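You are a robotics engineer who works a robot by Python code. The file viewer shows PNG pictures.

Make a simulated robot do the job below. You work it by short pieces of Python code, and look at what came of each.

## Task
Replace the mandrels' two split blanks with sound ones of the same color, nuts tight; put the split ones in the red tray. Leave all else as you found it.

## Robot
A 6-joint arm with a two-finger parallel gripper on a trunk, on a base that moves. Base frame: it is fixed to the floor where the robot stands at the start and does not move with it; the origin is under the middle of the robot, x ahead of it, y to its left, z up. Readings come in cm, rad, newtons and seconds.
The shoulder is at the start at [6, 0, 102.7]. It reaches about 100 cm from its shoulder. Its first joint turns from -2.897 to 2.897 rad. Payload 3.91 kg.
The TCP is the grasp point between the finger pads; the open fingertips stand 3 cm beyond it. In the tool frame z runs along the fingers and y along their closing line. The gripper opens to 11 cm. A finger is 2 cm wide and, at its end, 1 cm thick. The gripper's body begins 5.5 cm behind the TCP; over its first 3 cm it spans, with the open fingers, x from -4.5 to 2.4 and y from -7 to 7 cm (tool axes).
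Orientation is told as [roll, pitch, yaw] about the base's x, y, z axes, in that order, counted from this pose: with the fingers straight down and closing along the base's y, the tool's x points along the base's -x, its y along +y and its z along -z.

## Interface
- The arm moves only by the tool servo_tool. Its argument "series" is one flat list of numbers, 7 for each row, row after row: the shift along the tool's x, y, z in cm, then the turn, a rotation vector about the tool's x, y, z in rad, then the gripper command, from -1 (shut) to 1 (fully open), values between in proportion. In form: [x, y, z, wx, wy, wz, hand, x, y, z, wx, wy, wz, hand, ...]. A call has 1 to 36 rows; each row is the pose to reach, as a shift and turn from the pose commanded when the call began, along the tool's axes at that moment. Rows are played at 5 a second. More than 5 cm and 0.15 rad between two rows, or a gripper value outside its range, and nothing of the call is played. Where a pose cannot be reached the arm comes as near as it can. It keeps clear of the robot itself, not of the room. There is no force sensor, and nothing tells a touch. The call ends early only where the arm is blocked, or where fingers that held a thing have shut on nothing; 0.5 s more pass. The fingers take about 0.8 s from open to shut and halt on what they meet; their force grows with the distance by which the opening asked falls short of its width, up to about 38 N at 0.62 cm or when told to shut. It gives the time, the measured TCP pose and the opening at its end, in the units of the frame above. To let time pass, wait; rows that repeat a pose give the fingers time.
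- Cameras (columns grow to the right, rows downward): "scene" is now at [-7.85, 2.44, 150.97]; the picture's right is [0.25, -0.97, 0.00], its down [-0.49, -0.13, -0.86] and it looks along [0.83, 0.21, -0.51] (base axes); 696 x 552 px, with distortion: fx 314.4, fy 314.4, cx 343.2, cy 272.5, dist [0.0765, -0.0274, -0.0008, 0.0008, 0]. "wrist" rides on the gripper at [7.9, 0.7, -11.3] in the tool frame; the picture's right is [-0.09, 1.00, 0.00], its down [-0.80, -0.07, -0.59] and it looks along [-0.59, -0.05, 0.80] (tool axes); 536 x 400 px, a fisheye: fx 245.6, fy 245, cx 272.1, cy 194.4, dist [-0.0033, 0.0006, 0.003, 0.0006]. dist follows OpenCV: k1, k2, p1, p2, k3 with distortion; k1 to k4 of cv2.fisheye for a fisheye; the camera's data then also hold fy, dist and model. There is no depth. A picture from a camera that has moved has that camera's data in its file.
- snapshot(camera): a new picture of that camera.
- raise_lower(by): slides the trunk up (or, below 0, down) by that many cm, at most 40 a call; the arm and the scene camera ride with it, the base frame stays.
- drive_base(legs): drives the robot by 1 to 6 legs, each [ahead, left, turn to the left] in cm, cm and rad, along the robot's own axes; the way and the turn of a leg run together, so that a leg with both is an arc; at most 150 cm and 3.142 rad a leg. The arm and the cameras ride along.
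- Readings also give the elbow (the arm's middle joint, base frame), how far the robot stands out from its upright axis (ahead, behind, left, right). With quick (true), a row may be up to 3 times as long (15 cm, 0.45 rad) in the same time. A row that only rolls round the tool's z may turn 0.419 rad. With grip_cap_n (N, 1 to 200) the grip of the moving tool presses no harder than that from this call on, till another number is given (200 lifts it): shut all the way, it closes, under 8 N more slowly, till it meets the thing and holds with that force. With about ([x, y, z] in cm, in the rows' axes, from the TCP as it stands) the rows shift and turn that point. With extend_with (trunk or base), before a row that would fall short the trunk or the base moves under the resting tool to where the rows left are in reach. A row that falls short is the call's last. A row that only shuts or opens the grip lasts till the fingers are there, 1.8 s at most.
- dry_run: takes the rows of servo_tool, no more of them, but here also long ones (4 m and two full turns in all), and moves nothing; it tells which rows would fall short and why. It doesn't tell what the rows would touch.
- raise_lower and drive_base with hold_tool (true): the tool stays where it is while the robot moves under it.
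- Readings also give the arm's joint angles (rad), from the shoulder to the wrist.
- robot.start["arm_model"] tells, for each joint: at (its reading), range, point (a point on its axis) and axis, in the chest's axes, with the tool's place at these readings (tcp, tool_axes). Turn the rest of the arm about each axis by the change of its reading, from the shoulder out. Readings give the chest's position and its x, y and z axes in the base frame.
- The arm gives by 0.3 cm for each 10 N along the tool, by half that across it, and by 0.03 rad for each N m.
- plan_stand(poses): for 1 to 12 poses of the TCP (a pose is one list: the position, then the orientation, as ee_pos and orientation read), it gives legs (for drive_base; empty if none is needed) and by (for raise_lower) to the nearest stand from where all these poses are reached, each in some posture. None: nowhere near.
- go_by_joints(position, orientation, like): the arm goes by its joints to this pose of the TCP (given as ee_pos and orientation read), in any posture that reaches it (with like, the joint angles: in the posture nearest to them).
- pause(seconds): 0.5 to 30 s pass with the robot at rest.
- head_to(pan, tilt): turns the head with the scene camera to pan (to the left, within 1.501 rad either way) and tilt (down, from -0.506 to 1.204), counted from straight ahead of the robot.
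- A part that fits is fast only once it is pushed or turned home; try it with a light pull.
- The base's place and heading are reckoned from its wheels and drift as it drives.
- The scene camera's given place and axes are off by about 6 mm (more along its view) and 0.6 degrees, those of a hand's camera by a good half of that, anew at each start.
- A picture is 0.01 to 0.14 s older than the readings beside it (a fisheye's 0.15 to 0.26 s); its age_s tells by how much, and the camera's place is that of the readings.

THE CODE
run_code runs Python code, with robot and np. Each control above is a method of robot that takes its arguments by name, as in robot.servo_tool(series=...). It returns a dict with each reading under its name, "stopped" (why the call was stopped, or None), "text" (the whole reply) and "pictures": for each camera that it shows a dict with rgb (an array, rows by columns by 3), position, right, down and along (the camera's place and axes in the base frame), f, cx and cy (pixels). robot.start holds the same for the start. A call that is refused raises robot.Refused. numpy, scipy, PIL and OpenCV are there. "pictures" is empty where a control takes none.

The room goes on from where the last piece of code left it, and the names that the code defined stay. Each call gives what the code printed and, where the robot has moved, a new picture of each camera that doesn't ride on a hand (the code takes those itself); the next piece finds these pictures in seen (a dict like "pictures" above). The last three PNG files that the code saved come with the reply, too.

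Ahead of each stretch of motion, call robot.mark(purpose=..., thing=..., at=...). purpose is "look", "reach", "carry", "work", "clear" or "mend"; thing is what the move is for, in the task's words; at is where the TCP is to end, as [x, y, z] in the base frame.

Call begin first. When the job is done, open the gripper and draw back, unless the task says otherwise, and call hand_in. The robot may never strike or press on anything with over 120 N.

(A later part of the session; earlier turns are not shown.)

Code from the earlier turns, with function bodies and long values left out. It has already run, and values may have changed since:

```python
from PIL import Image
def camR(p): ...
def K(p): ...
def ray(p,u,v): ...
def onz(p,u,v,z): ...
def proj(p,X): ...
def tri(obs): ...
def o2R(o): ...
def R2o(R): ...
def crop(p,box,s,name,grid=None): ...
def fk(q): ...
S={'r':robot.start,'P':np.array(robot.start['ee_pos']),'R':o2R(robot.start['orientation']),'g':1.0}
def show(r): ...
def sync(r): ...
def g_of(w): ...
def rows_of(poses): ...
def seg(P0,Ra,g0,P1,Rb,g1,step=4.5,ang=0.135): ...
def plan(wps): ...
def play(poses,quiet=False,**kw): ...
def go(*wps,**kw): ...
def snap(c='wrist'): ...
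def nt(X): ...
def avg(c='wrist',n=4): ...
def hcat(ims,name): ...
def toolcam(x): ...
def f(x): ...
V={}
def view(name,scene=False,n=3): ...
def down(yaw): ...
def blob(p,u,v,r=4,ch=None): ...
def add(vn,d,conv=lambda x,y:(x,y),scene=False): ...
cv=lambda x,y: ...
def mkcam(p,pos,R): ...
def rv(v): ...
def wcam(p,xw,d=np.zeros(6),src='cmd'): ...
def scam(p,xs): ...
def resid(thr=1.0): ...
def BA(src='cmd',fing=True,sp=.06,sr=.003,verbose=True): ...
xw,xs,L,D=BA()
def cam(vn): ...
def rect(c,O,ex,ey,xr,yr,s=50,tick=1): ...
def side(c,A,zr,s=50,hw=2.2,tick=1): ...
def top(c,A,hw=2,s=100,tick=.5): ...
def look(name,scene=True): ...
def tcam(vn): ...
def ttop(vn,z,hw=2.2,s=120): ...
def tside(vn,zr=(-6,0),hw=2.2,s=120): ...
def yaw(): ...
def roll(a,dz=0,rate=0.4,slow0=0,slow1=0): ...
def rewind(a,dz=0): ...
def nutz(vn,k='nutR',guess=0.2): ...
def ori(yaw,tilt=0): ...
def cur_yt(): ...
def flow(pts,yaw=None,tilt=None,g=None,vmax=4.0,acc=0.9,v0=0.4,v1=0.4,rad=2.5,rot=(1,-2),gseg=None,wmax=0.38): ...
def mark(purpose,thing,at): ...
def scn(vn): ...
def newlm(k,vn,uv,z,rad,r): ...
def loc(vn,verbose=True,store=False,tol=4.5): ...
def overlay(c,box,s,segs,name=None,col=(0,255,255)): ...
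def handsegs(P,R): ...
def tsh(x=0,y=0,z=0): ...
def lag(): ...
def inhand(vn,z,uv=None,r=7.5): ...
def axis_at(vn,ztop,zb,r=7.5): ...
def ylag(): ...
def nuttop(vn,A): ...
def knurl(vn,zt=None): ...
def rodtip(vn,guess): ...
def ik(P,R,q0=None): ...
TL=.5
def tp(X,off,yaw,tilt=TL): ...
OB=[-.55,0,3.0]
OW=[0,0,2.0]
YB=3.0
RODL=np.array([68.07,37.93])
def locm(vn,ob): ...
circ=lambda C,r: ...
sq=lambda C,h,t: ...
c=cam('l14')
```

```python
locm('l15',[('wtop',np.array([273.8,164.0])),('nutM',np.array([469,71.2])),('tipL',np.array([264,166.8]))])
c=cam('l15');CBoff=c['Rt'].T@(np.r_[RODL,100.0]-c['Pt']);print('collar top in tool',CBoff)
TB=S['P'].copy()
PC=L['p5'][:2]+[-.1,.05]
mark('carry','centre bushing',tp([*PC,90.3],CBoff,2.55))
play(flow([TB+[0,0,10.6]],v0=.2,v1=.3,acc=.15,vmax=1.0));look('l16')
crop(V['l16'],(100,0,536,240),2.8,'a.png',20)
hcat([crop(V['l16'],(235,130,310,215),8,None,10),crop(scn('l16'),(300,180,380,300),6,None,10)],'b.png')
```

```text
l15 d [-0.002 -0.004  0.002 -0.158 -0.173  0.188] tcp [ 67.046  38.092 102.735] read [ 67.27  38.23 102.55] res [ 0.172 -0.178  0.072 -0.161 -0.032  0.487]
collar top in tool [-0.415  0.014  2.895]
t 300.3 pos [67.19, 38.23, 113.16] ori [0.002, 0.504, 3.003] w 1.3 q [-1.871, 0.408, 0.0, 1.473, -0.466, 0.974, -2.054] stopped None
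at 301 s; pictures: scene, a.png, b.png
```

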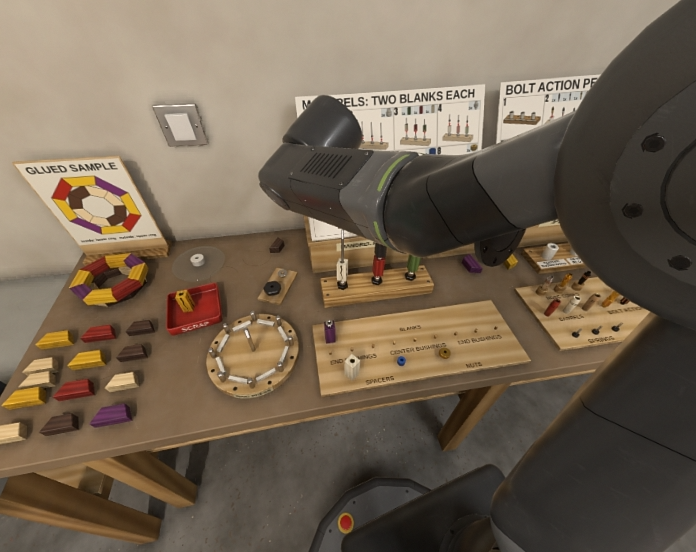

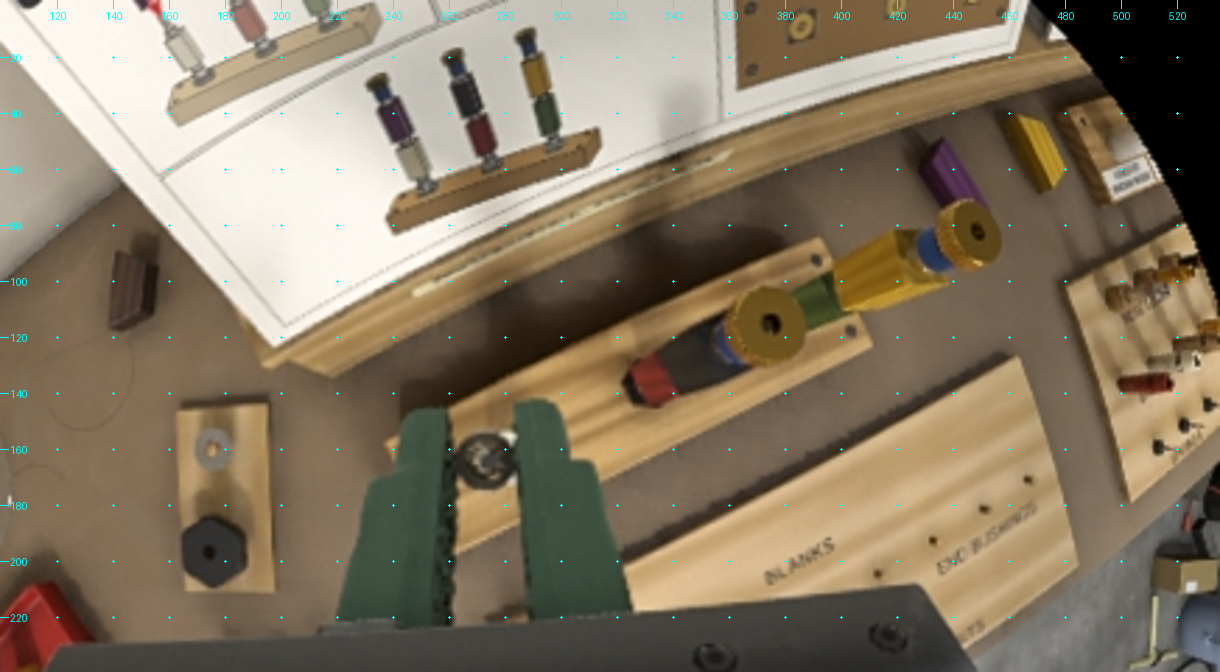

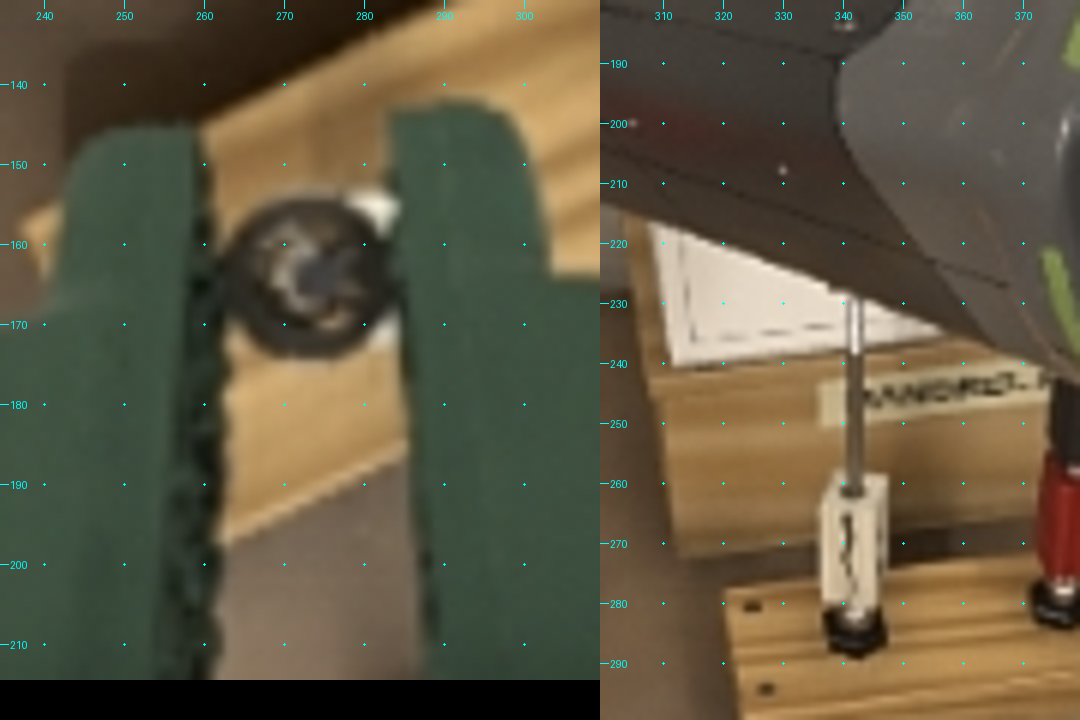

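```python
loc('l16',tol=6);c=cam('l16');print('axis at l16',c['Pt']+c['Rt']@CBoff)
YP=2.55
T=tp([*PC,91.75],CBoff,YP)
play(flow([S['P']+[-6,-2,.8],T+[0,0,9],T],yaw=YP,rot=(0,2),v1=.2));look('l17')
D['l17']=np.r_[0,0,0,V['l17']['Pm']-V['l17']['P']+[0,-.05,.15]]
crop(V['l17'],(100,0,536,240),2.8,'a.png',20)
def vcat(ims,name):
    W=max(i.width for i in ims);H=sum(i.height for i in ims);o=Image.new('RGB',(W,H));y=0
    for i in ims: o.paste(i,(0,y));y+=i.height
    o.save(name)
vcat([hcat([top(cam(v),np.r_[np.round(L[k][:2]*4)/4,89.78],.9,140,.25) for k in('p4','p5','p6','p7','p8')],None) for v in('l3','l7','l17')],'b.png')
```

```text
l16 ['scBR', 'scFR', 'nutM', 'nutR'] d [-0.    -0.003  0.003 -0.132 -0.132  0.146] tcp [ 67.072  38.133 113.292] read [ 67.23  38.21 113.14] maxres 0.13
axis at l16 [ 68.094  37.977 110.556]
t 303.9 pos [54.86, 21.97, 94.42] ori [-0.005, 0.502, 2.549] w 1.3 q [-1.73, 0.424, 0.0, 2.231, -1.063, 0.536, -1.004] stopped None
at 304 s; pictures: scene, a.png, b.png
```

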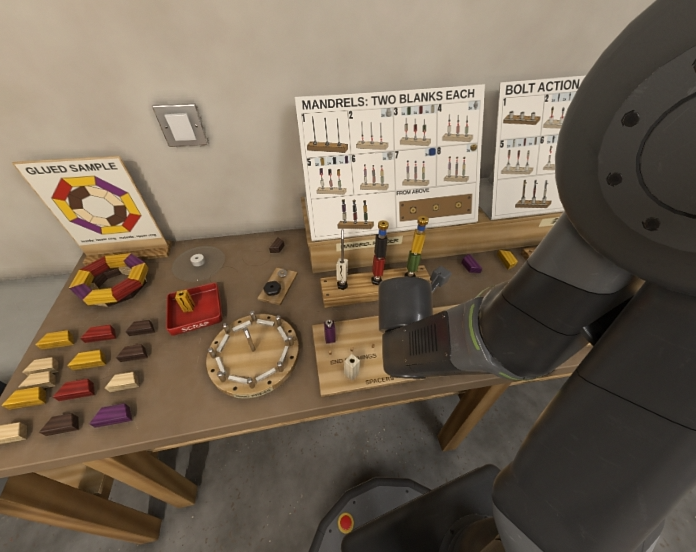

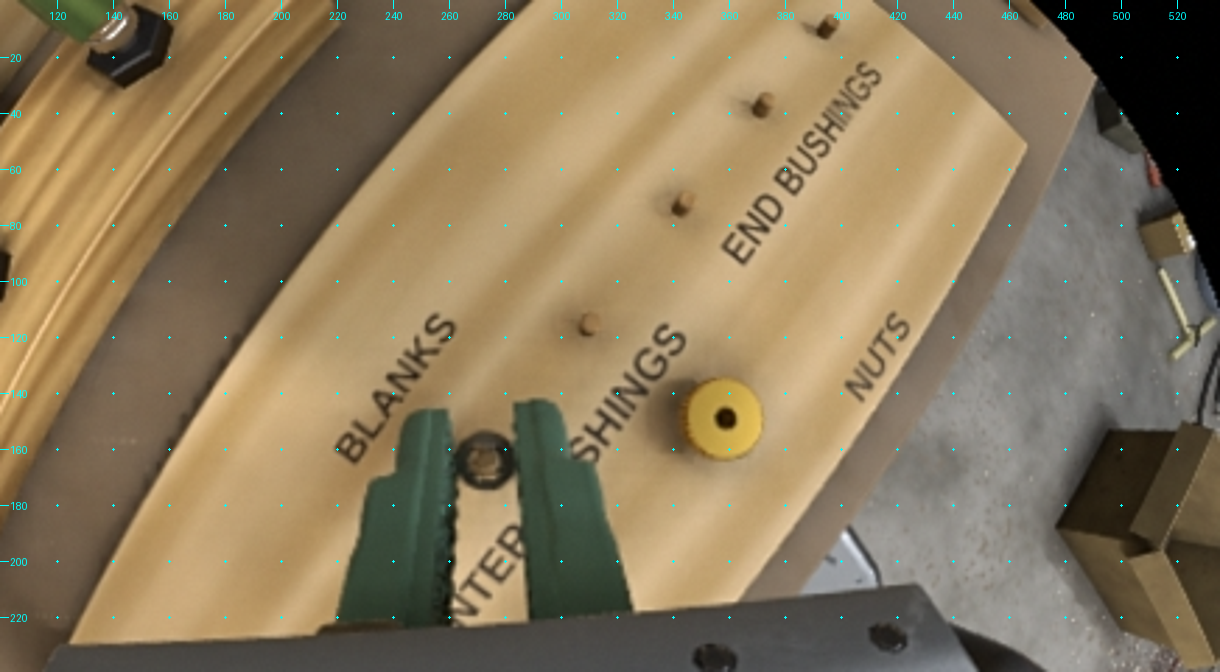

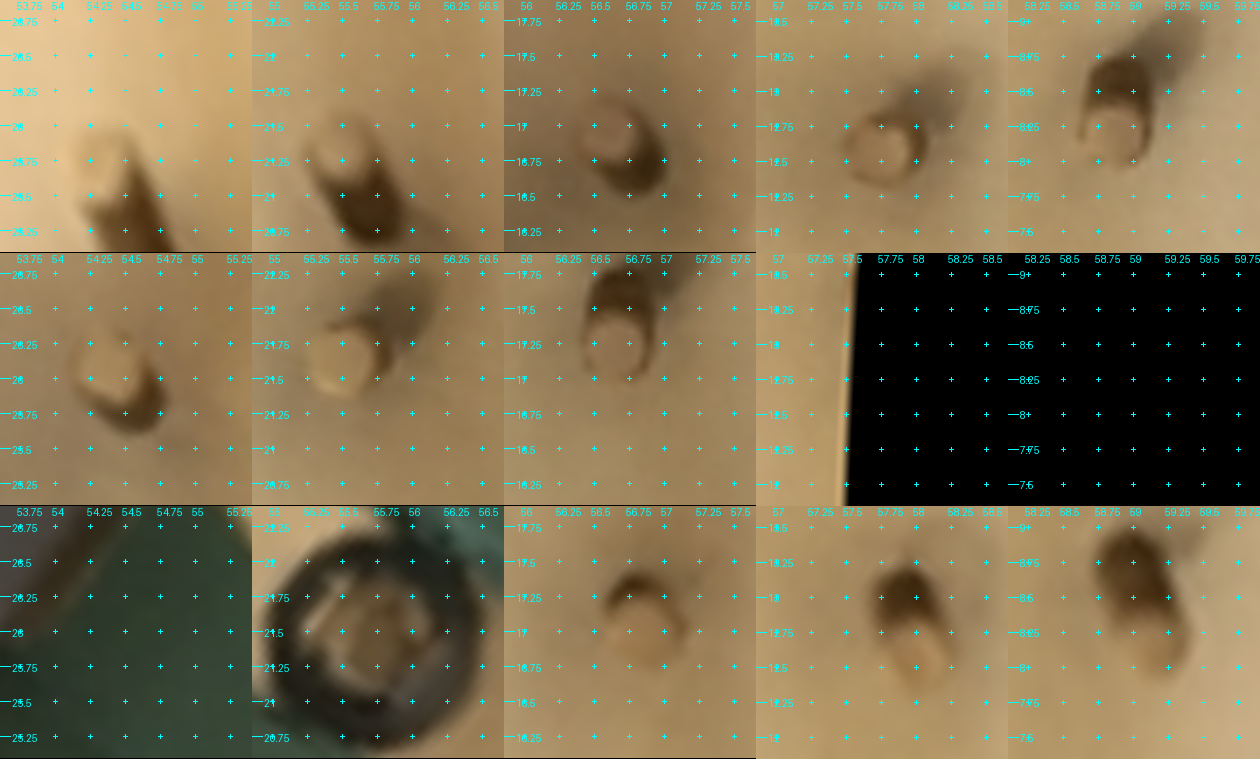

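```python
c=cam('l17');print('axis',c['Pt']+c['Rt']@CBoff)
newlm('Qnut','l17',(358.8,148.8),90.28,.3,7)
go(dict(p=S['P']+[.03,0,-1.0],step=.25));print('lag',lag());look('l18');loc('l18');c=cam('l18');print('axis',c['Pt']+c['Rt']@CBoff)
vcat([hcat([top(cam(v),np.r_[np.round(L[k][:2]*4)/4,89.78],.9,140,.25) for k in('p5','p6','p7','p8')],None) for v in('l17','l18')],'b.png')
hcat([crop(V[k],(250,140,295,185),12,None,10) for k in('l17','l18')],'a.png')
```

```text
axis [55.692 21.328 91.84 ]
Qnut [52.782 15.823 90.28 ]
t 305.7 pos [54.87, 22.08, 93.45] ori [-0.002, 0.5, 2.549] w 1.3 q [-1.716, 0.456, 0.0, 2.239, -1.127, 0.511, -0.944] stopped None
lag -0.039610495440541627
l18 ['scBL', 'Qnut'] d [ 0.001 -0.001  0.004  0.196 -0.158  0.088] tcp [54.921 21.958 93.577] read [54.87 22.08 93.45] maxres 0.03
axis [55.768 21.381 90.838]
at 306 s; pictures: scene, b.png, a.png
```

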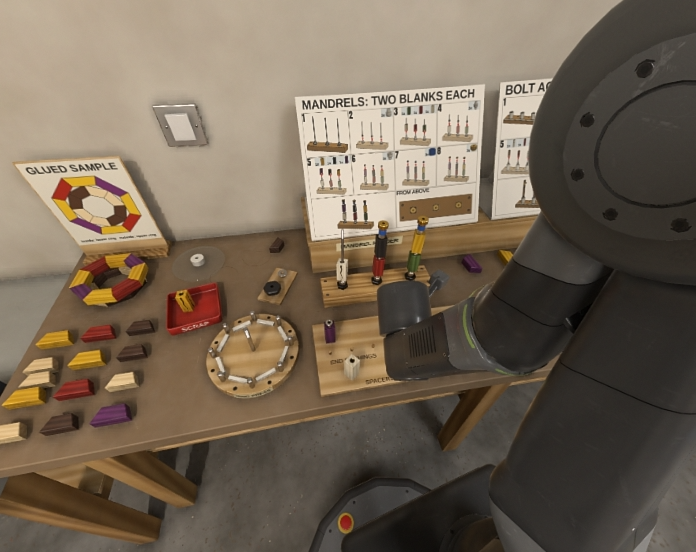

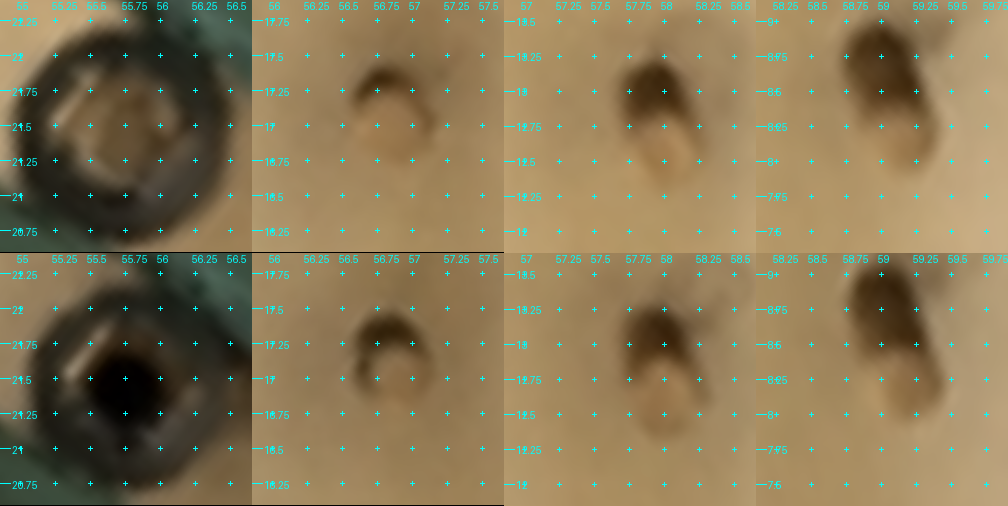

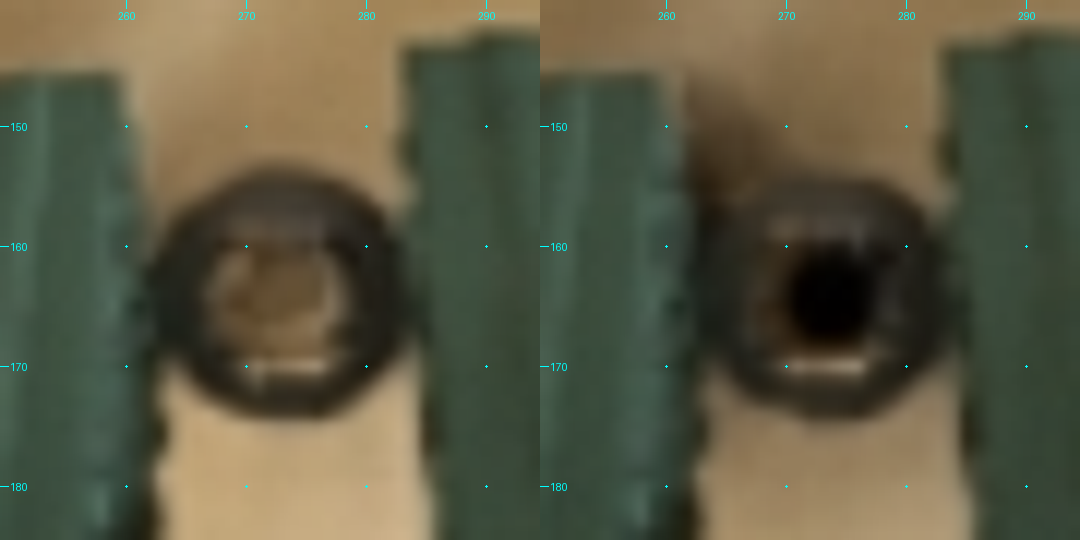

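```python
go(dict(p=S['P']+[0,0,-.55],step=.2));print('lag',lag());look('l19');loc('l19');c=cam('l19');print('axis',c['Pt']+c['Rt']@CBoff)
TC=S['P'].copy()
if lag()<.3:
    mark('clear','centre bushing',TC+[0,0,6])
    go(dict(g=g_of(3.0)));look('l20');loc('l20');c=cam('l20');print('axis',c['Pt']+c['Rt']@CBoff)
    hcat([crop(V[k],(250,140,295,185),12,None,10) for k in('l19','l20')],'a.png')
```

```text
t 307.0 pos [54.74, 22.12, 93.02] ori [-0.003, 0.503, 2.549] w 1.3 q [-1.714, 0.468, 0.0, 2.246, -1.164, 0.504, -0.904] stopped None
lag 0.08038950455944871
l19 ['scBL', 'scFL', 'Qnut'] d [ 0.001 -0.001  0.006  0.107 -0.076  0.191] tcp [54.833 22.04  93.13 ] read [54.73 22.12 93.02] maxres 0.6
axis [55.681 21.467 90.39 ]
t 308.3 pos [54.87, 22.09, 92.9] ori [-0.003, 0.503, 2.551] w 2.99 q [-1.709, 0.471, 0.0, 2.246, -1.171, 0.501, -0.902] stopped None
l20 ['scBL', 'scFL', 'Qnut'] d [ 0.001 -0.001  0.005  0.17  -0.151  0.08 ] tcp [54.896 21.965 93.02 ] read [54.87 22.1  92.91] maxres 0.77
axis [55.745 21.39  90.281]
at 309 s; pictures: scene, a.png
```

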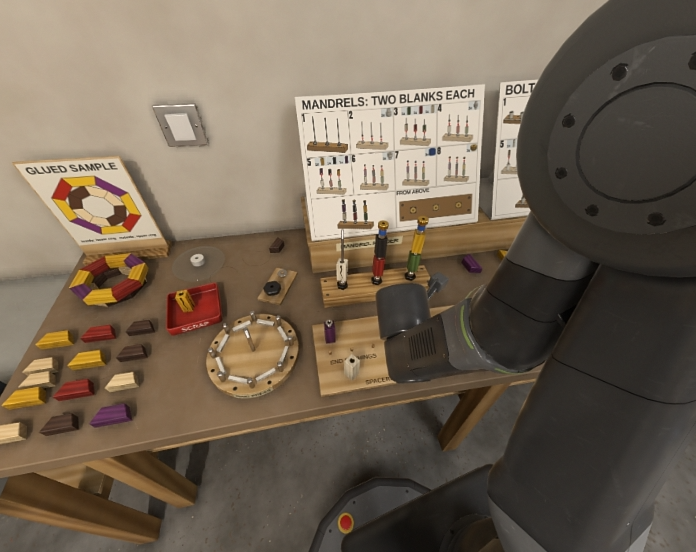

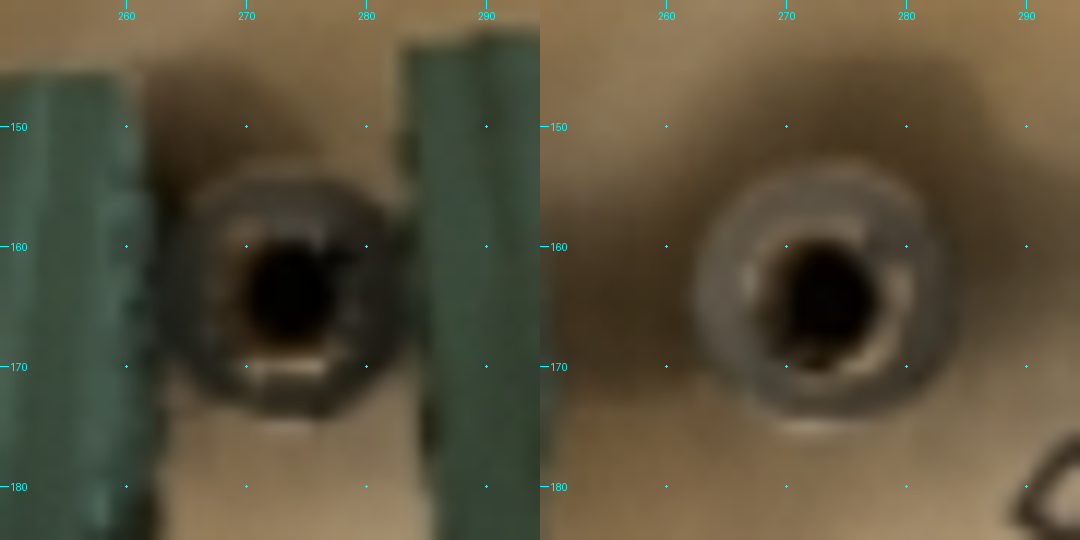

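```python
AT=TB[:2]+(ori(YB,TL)@CBoff)[:2];print('commanded axis',AT)
TW=tp([*AT,97.95],OW,YB)
mark('reach','split white blank',TW)
play(flow([TC+[0,0,8],[61,38.6,104],TW+[0,0,4],TW],yaw=YB,g=g_of(4.0),rot=(1,2),v1=.25));look('l21')
crop(V['l21'],(100,0,536,240),2.8,'a.png',20)
crop(V['l21'],(225,120,320,225),7,'b.png',10)
```

```text
commanded axis [68.216 38.107]
t 312.1 pos [67.25, 38.23, 99.69] ori [0.005, 0.505, 3.004] w 3.9 q [-1.855, 0.574, 0.0, 1.693, -0.667, 0.641, -1.782] stopped None
at 313 s; pictures: scene, a.png, b.png
```

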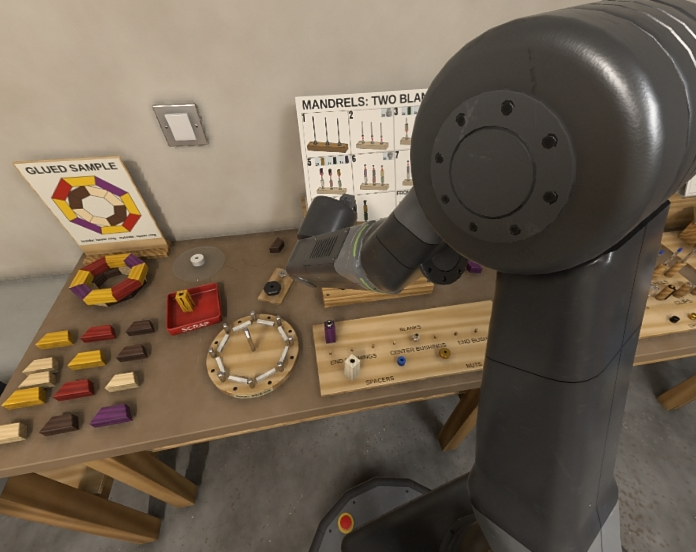

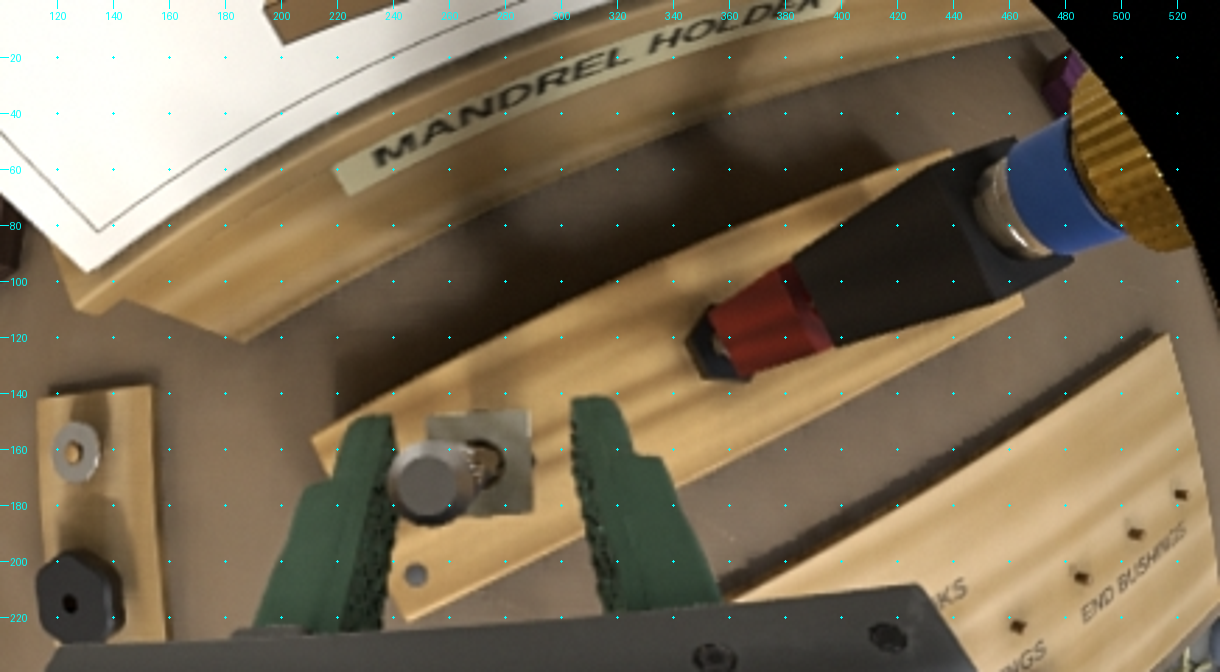

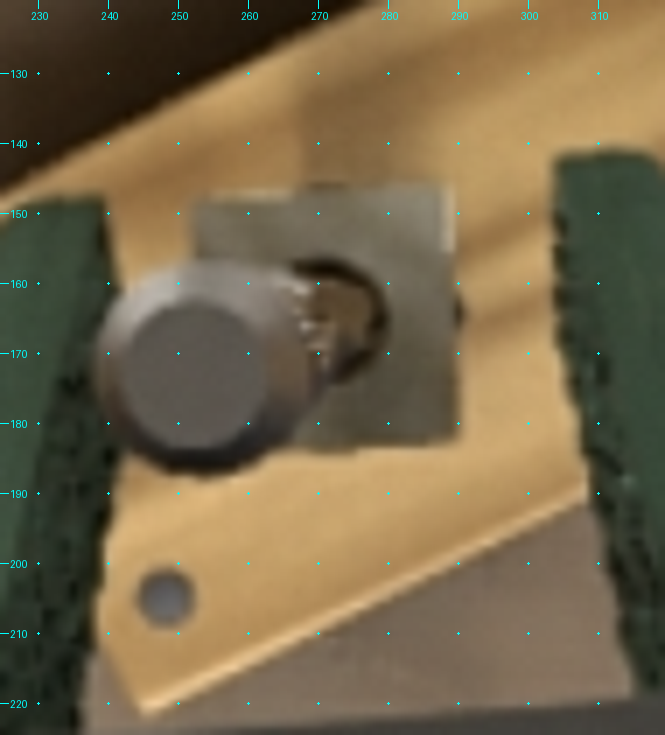

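```python
go(dict(p=tsh(0,-.05)),dict(g=-1));look('l22');TW=S['P'].copy()
TT=tp([59.1,68.3,0],OW,2.55);TT[2]=94.6
mark('carry','split white blank',TT-[0,0,.6])
ps=flow([TW+[0,0,18.5],[60,55,112],TT+[0,0,8],TT],yaw=2.55,v0=.25,v1=.25,acc=.3,rad=2)
play(ps);look('l23')
crop(V['l23'],(100,0,536,240),2.8,'a.png',20)
hcat([crop(V['l22'],(235,130,310,215),6,None,10),crop(V['l23'],(235,130,310,215),6,None,10),side(scn('l23'),RODL,(90,110),30,2.5,1)],'b.png')
```

```text
t 314.1 pos [67.21, 38.2, 99.75] ori [0.003, 0.505, 3.004] w 2.07 q [-1.857, 0.574, 0.0, 1.691, -0.663, 0.642, -1.785] stopped None
t 321.1 pos [58.25, 68.84, 94.48] ori [-0.003, 0.497, 2.549] w 2.07 q [-2.321, 1.072, 0.0, 0.871, -0.501, 1.337, -1.21] stopped None
tan elev at (90, 110) [np.float64(1.16), np.float64(0.76)]
at 322 s; pictures: scene, a.png, b.png
```

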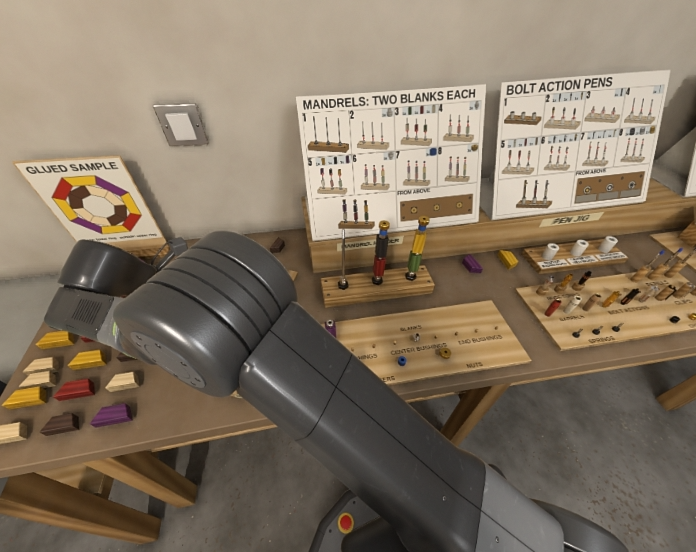

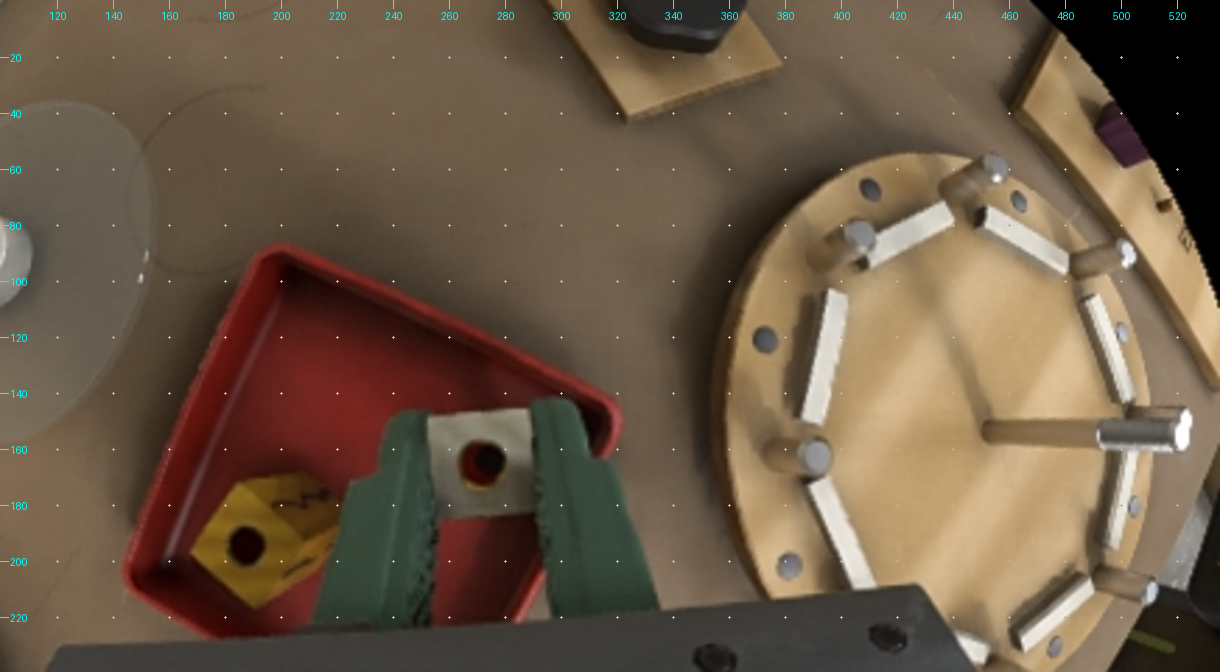

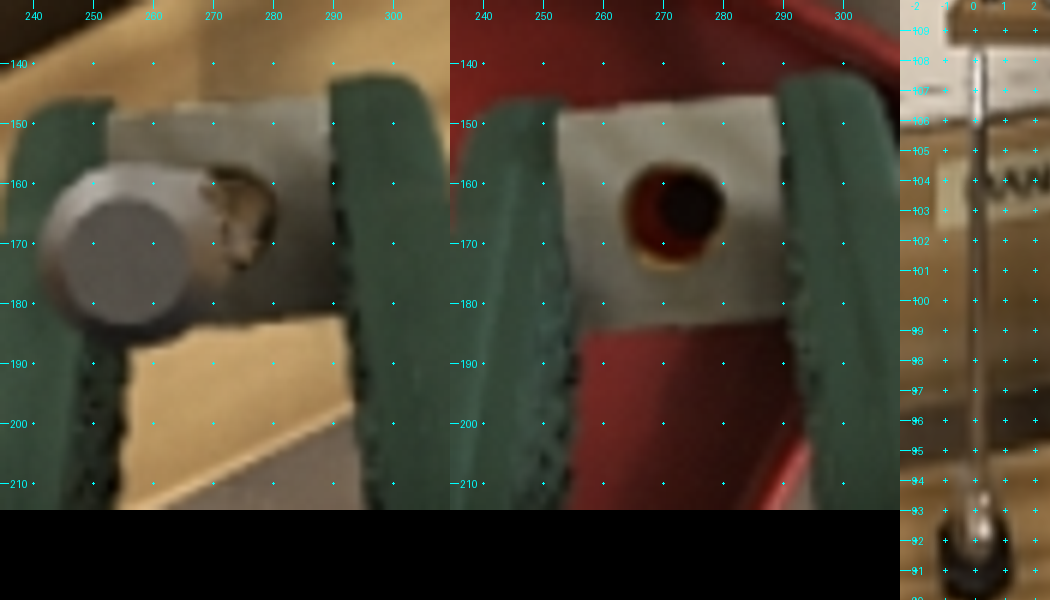

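```python
go(dict(p=TT-[0,0,.6],step=.2));print('lag',lag())
if lag()<0: go(dict(p=TT-[0,0,.8],step=.2));print('lag',lag())
mark('clear','split white blank',TT+[0,0,8])
go(dict(g=g_of(3.5)));look('l24')
print('pin top',tri([(cam('l23'),521.5,153.5),(cam('l11'),47.5,230)]))
crop(V['l24'],(130,70,400,240),4,'a.png',20)
```

```text
t 322.5 pos [58.43, 68.87, 94.02] ori [-0.004, 0.498, 2.55] w 2.07 q [-2.32, 1.079, 0.0, 0.874, -0.501, 1.326, -1.204] stopped None
lag 0.01999999999999602
t 323.3 pos [58.25, 68.86, 93.96] ori [0.004, 0.502, 2.556] w 3.54 q [-2.321, 1.082, 0.0, 0.871, -0.504, 1.335, -1.206] stopped None
pin top (array([50.432, 55.065, 97.215]), [array([0.7, 0.4]), array([ 0. , -0.8])])
at 324 s; pictures: scene, a.png
```

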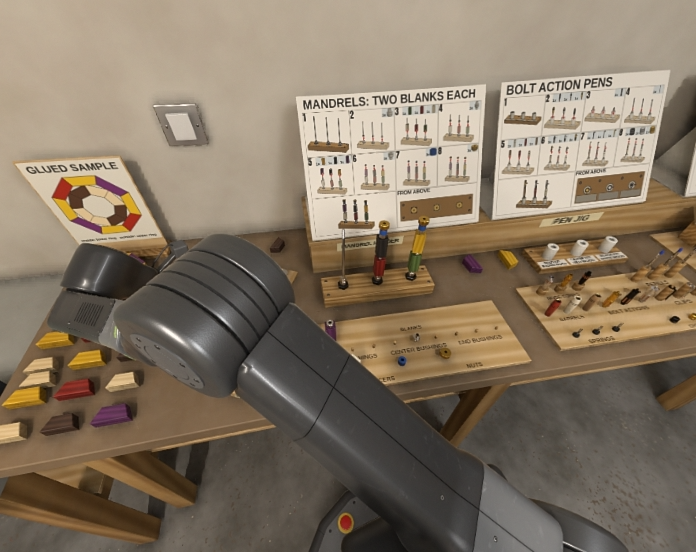

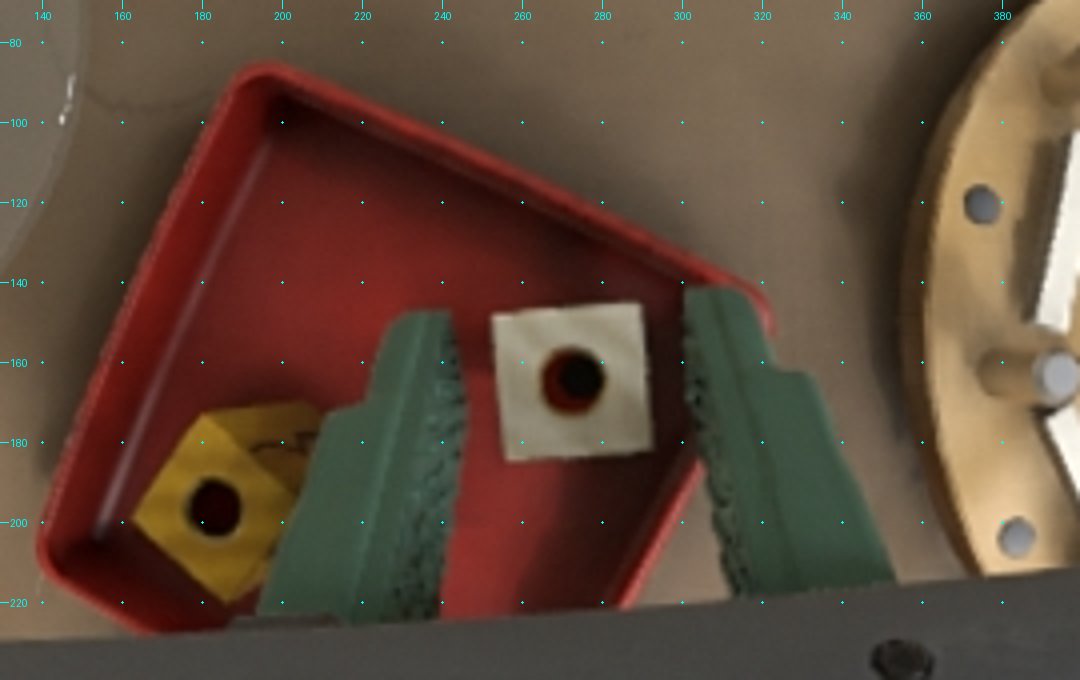

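```python
TS=tp([L['wht'][0]-.08,L['wht'][1]+.12,92.95],OW,2.51)
mark('reach','sound white blank',TS)
play(flow([[*TT[:2],105.5],[*TS[:2],105.5],TS],yaw=2.51,g=g_of(4.2),rot=(1,2),v1=.25));look('l25')
crop(V['l25'],(60,0,500,240),2.8,'a.png',20)
hcat([crop(V[k],(225,120,320,215),6,None,10) for k in('l25','l24')],'b.png')
```

```text
t 328.1 pos [46.3, 35.24, 94.63] ori [0.004, 0.503, 2.512] w 4.15 q [-2.258, 0.464, 0.0, 2.108, -0.714, 0.81, -0.822] stopped None
at 329 s; pictures: scene, a.png, b.png
```

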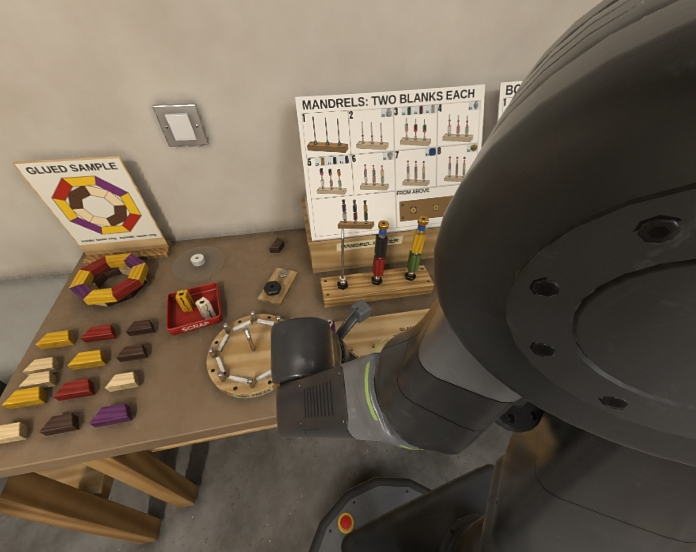

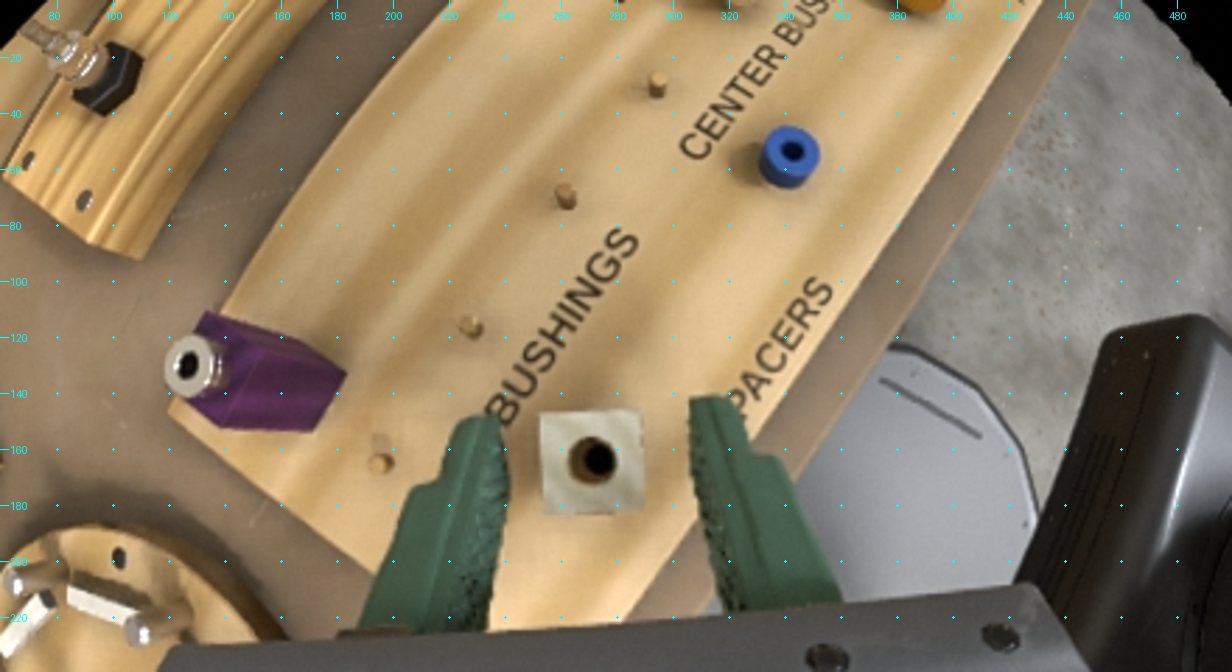

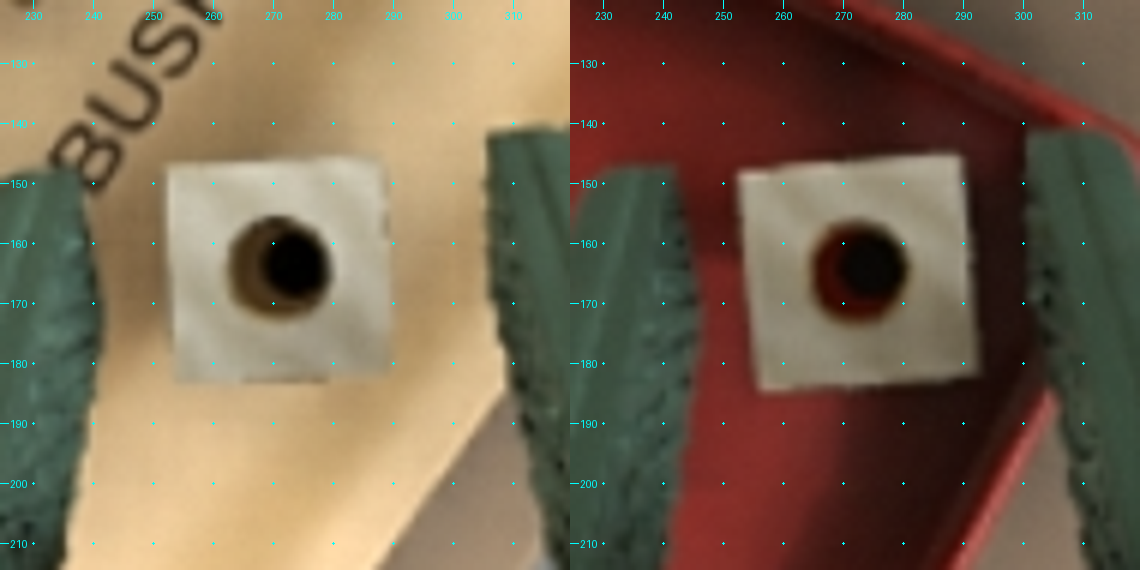

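```python
X=S['P']+S['R']@np.array([0,-.08,2.0])
go(dict(p=tp(X,OW,2.55),R=ori(2.55,TL)),dict(g=-1));look('l26')
mark('carry','sound white blank',TW)
P0=S['P'].copy()
play(flow([P0+[0,0,12],[61,38,118],TW+[0,0,18.3],TW+[0,0,14.9]],yaw=YB,v0=.3,v1=.2,rad=2));look('l27');loc('l27',tol=6)
c=cam('l27');print('axis',c['Pt']+c['Rt']@np.array(OW))
hcat([crop(V[k],(245,138,300,192),8,None,10) for k in('l23','l26')]+[overlay(c,(245,138,300,192),8,[circ(L['tipL'],.31)])],'b.png')
crop(V['l27'],(258,150,288,180),25,'a.png',5)
```

```text
t 330.1 pos [46.35, 35.28, 94.68] ori [0.001, 0.502, 2.547] w 2.06 q [-2.255, 0.459, 0.0, 2.119, -0.731, 0.791, -0.841] stopped None
t 334.2 pos [67.25, 38.26, 114.56] ori [-0.005, 0.505, 3.003] w 2.05 q [-1.871, 0.394, 0.0, 1.447, -0.454, 1.005, -2.073] stopped None
l27 ['scBR', 'scFR', 'nutM', 'nutR'] d [ 0.004 -0.005  0.    -0.16  -0.155  0.082] tcp [ 67.113  38.136 114.687] read [ 67.25  38.25 114.56] maxres 0.16
axis [ 68.072  38.008 112.937]
at 335 s; pictures: scene, b.png, a.png
```

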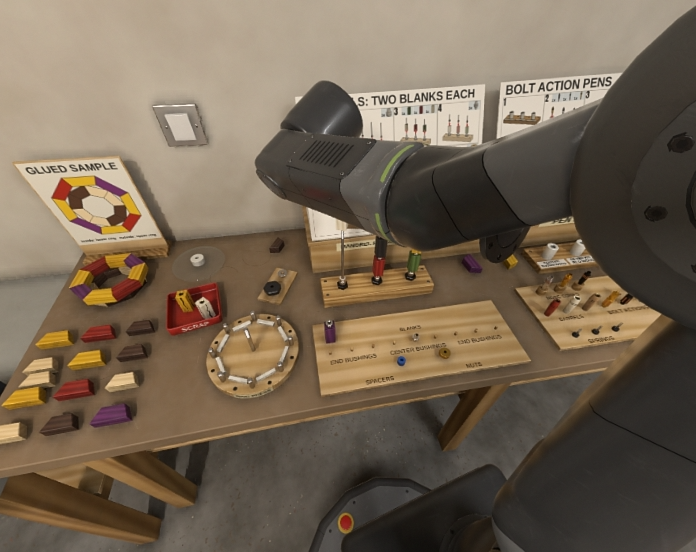

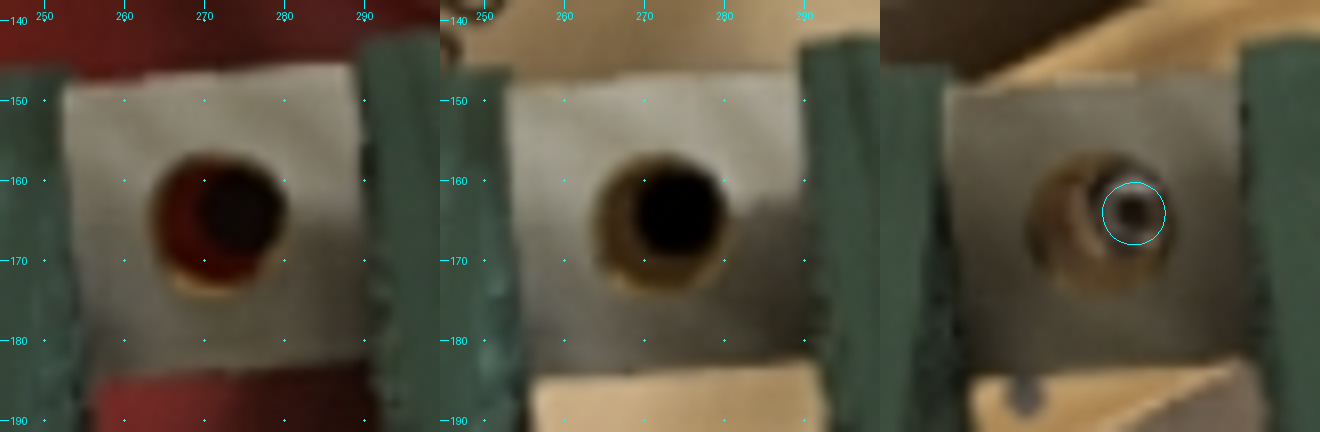

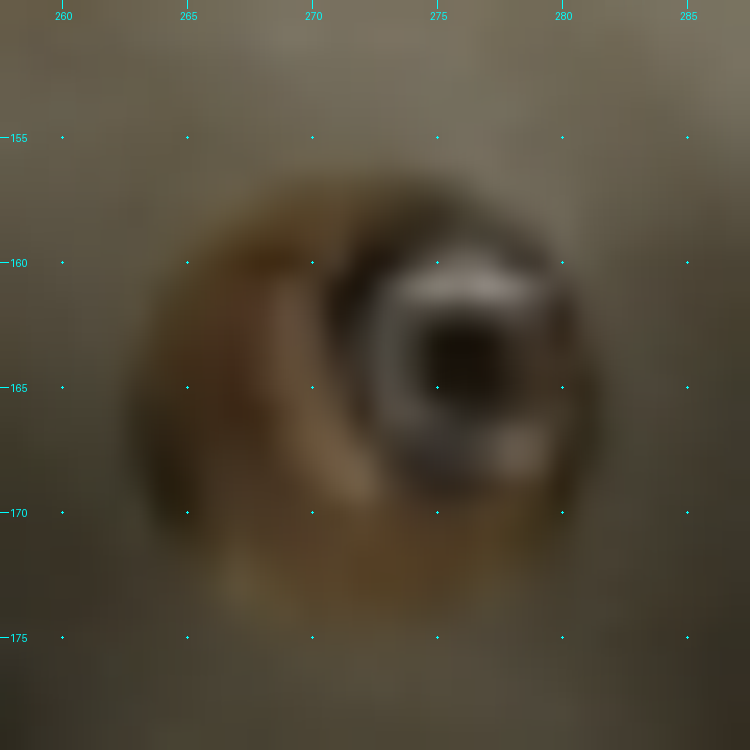

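```python
dy=np.array([-.01,-.06,0])
go(dict(p=TW+dy+[0,0,13.8],step=.35));print('lag',lag())
if lag()<.25:
    play(flow([TW+dy*.5+[0,0,1.0]],v1=.2,acc=.25,vmax=1.5));print('lag',lag())
    if lag()<.25:
        go(dict(p=TW+dy*.5+[0,0,-.15],step=.22));print('lag',lag())
look('l28')
hcat([crop(V[k],(230,130,310,215),7,None,10) for k in('l22','l28')],'b.png')
vcat([crop(V[k],(330,30,536,150),5,None,10) for k in('l22','l28')],'a.png')
```

```text
t 335.8 pos [67.24, 38.23, 113.52] ori [-0.003, 0.505, 3.003] w 2.05 q [-1.871, 0.403, 0.0, 1.47, -0.463, 0.979, -2.059] stopped None
lag 0.014834876219254056
t 338.9 pos [67.22, 38.16, 100.75] ori [-0.005, 0.505, 3.003] w 2.05 q [-1.855, 0.557, 0.0, 1.681, -0.639, 0.658, -1.813] stopped None
lag 0.04483487621925519
t 340.4 pos [67.31, 38.22, 99.71] ori [-0.003, 0.509, 3.002] w 2.05 q [-1.855, 0.572, 0.0, 1.695, -0.668, 0.634, -1.78] stopped None
lag 0.15483487621925462
at 341 s; pictures: scene, b.png, a.png
```

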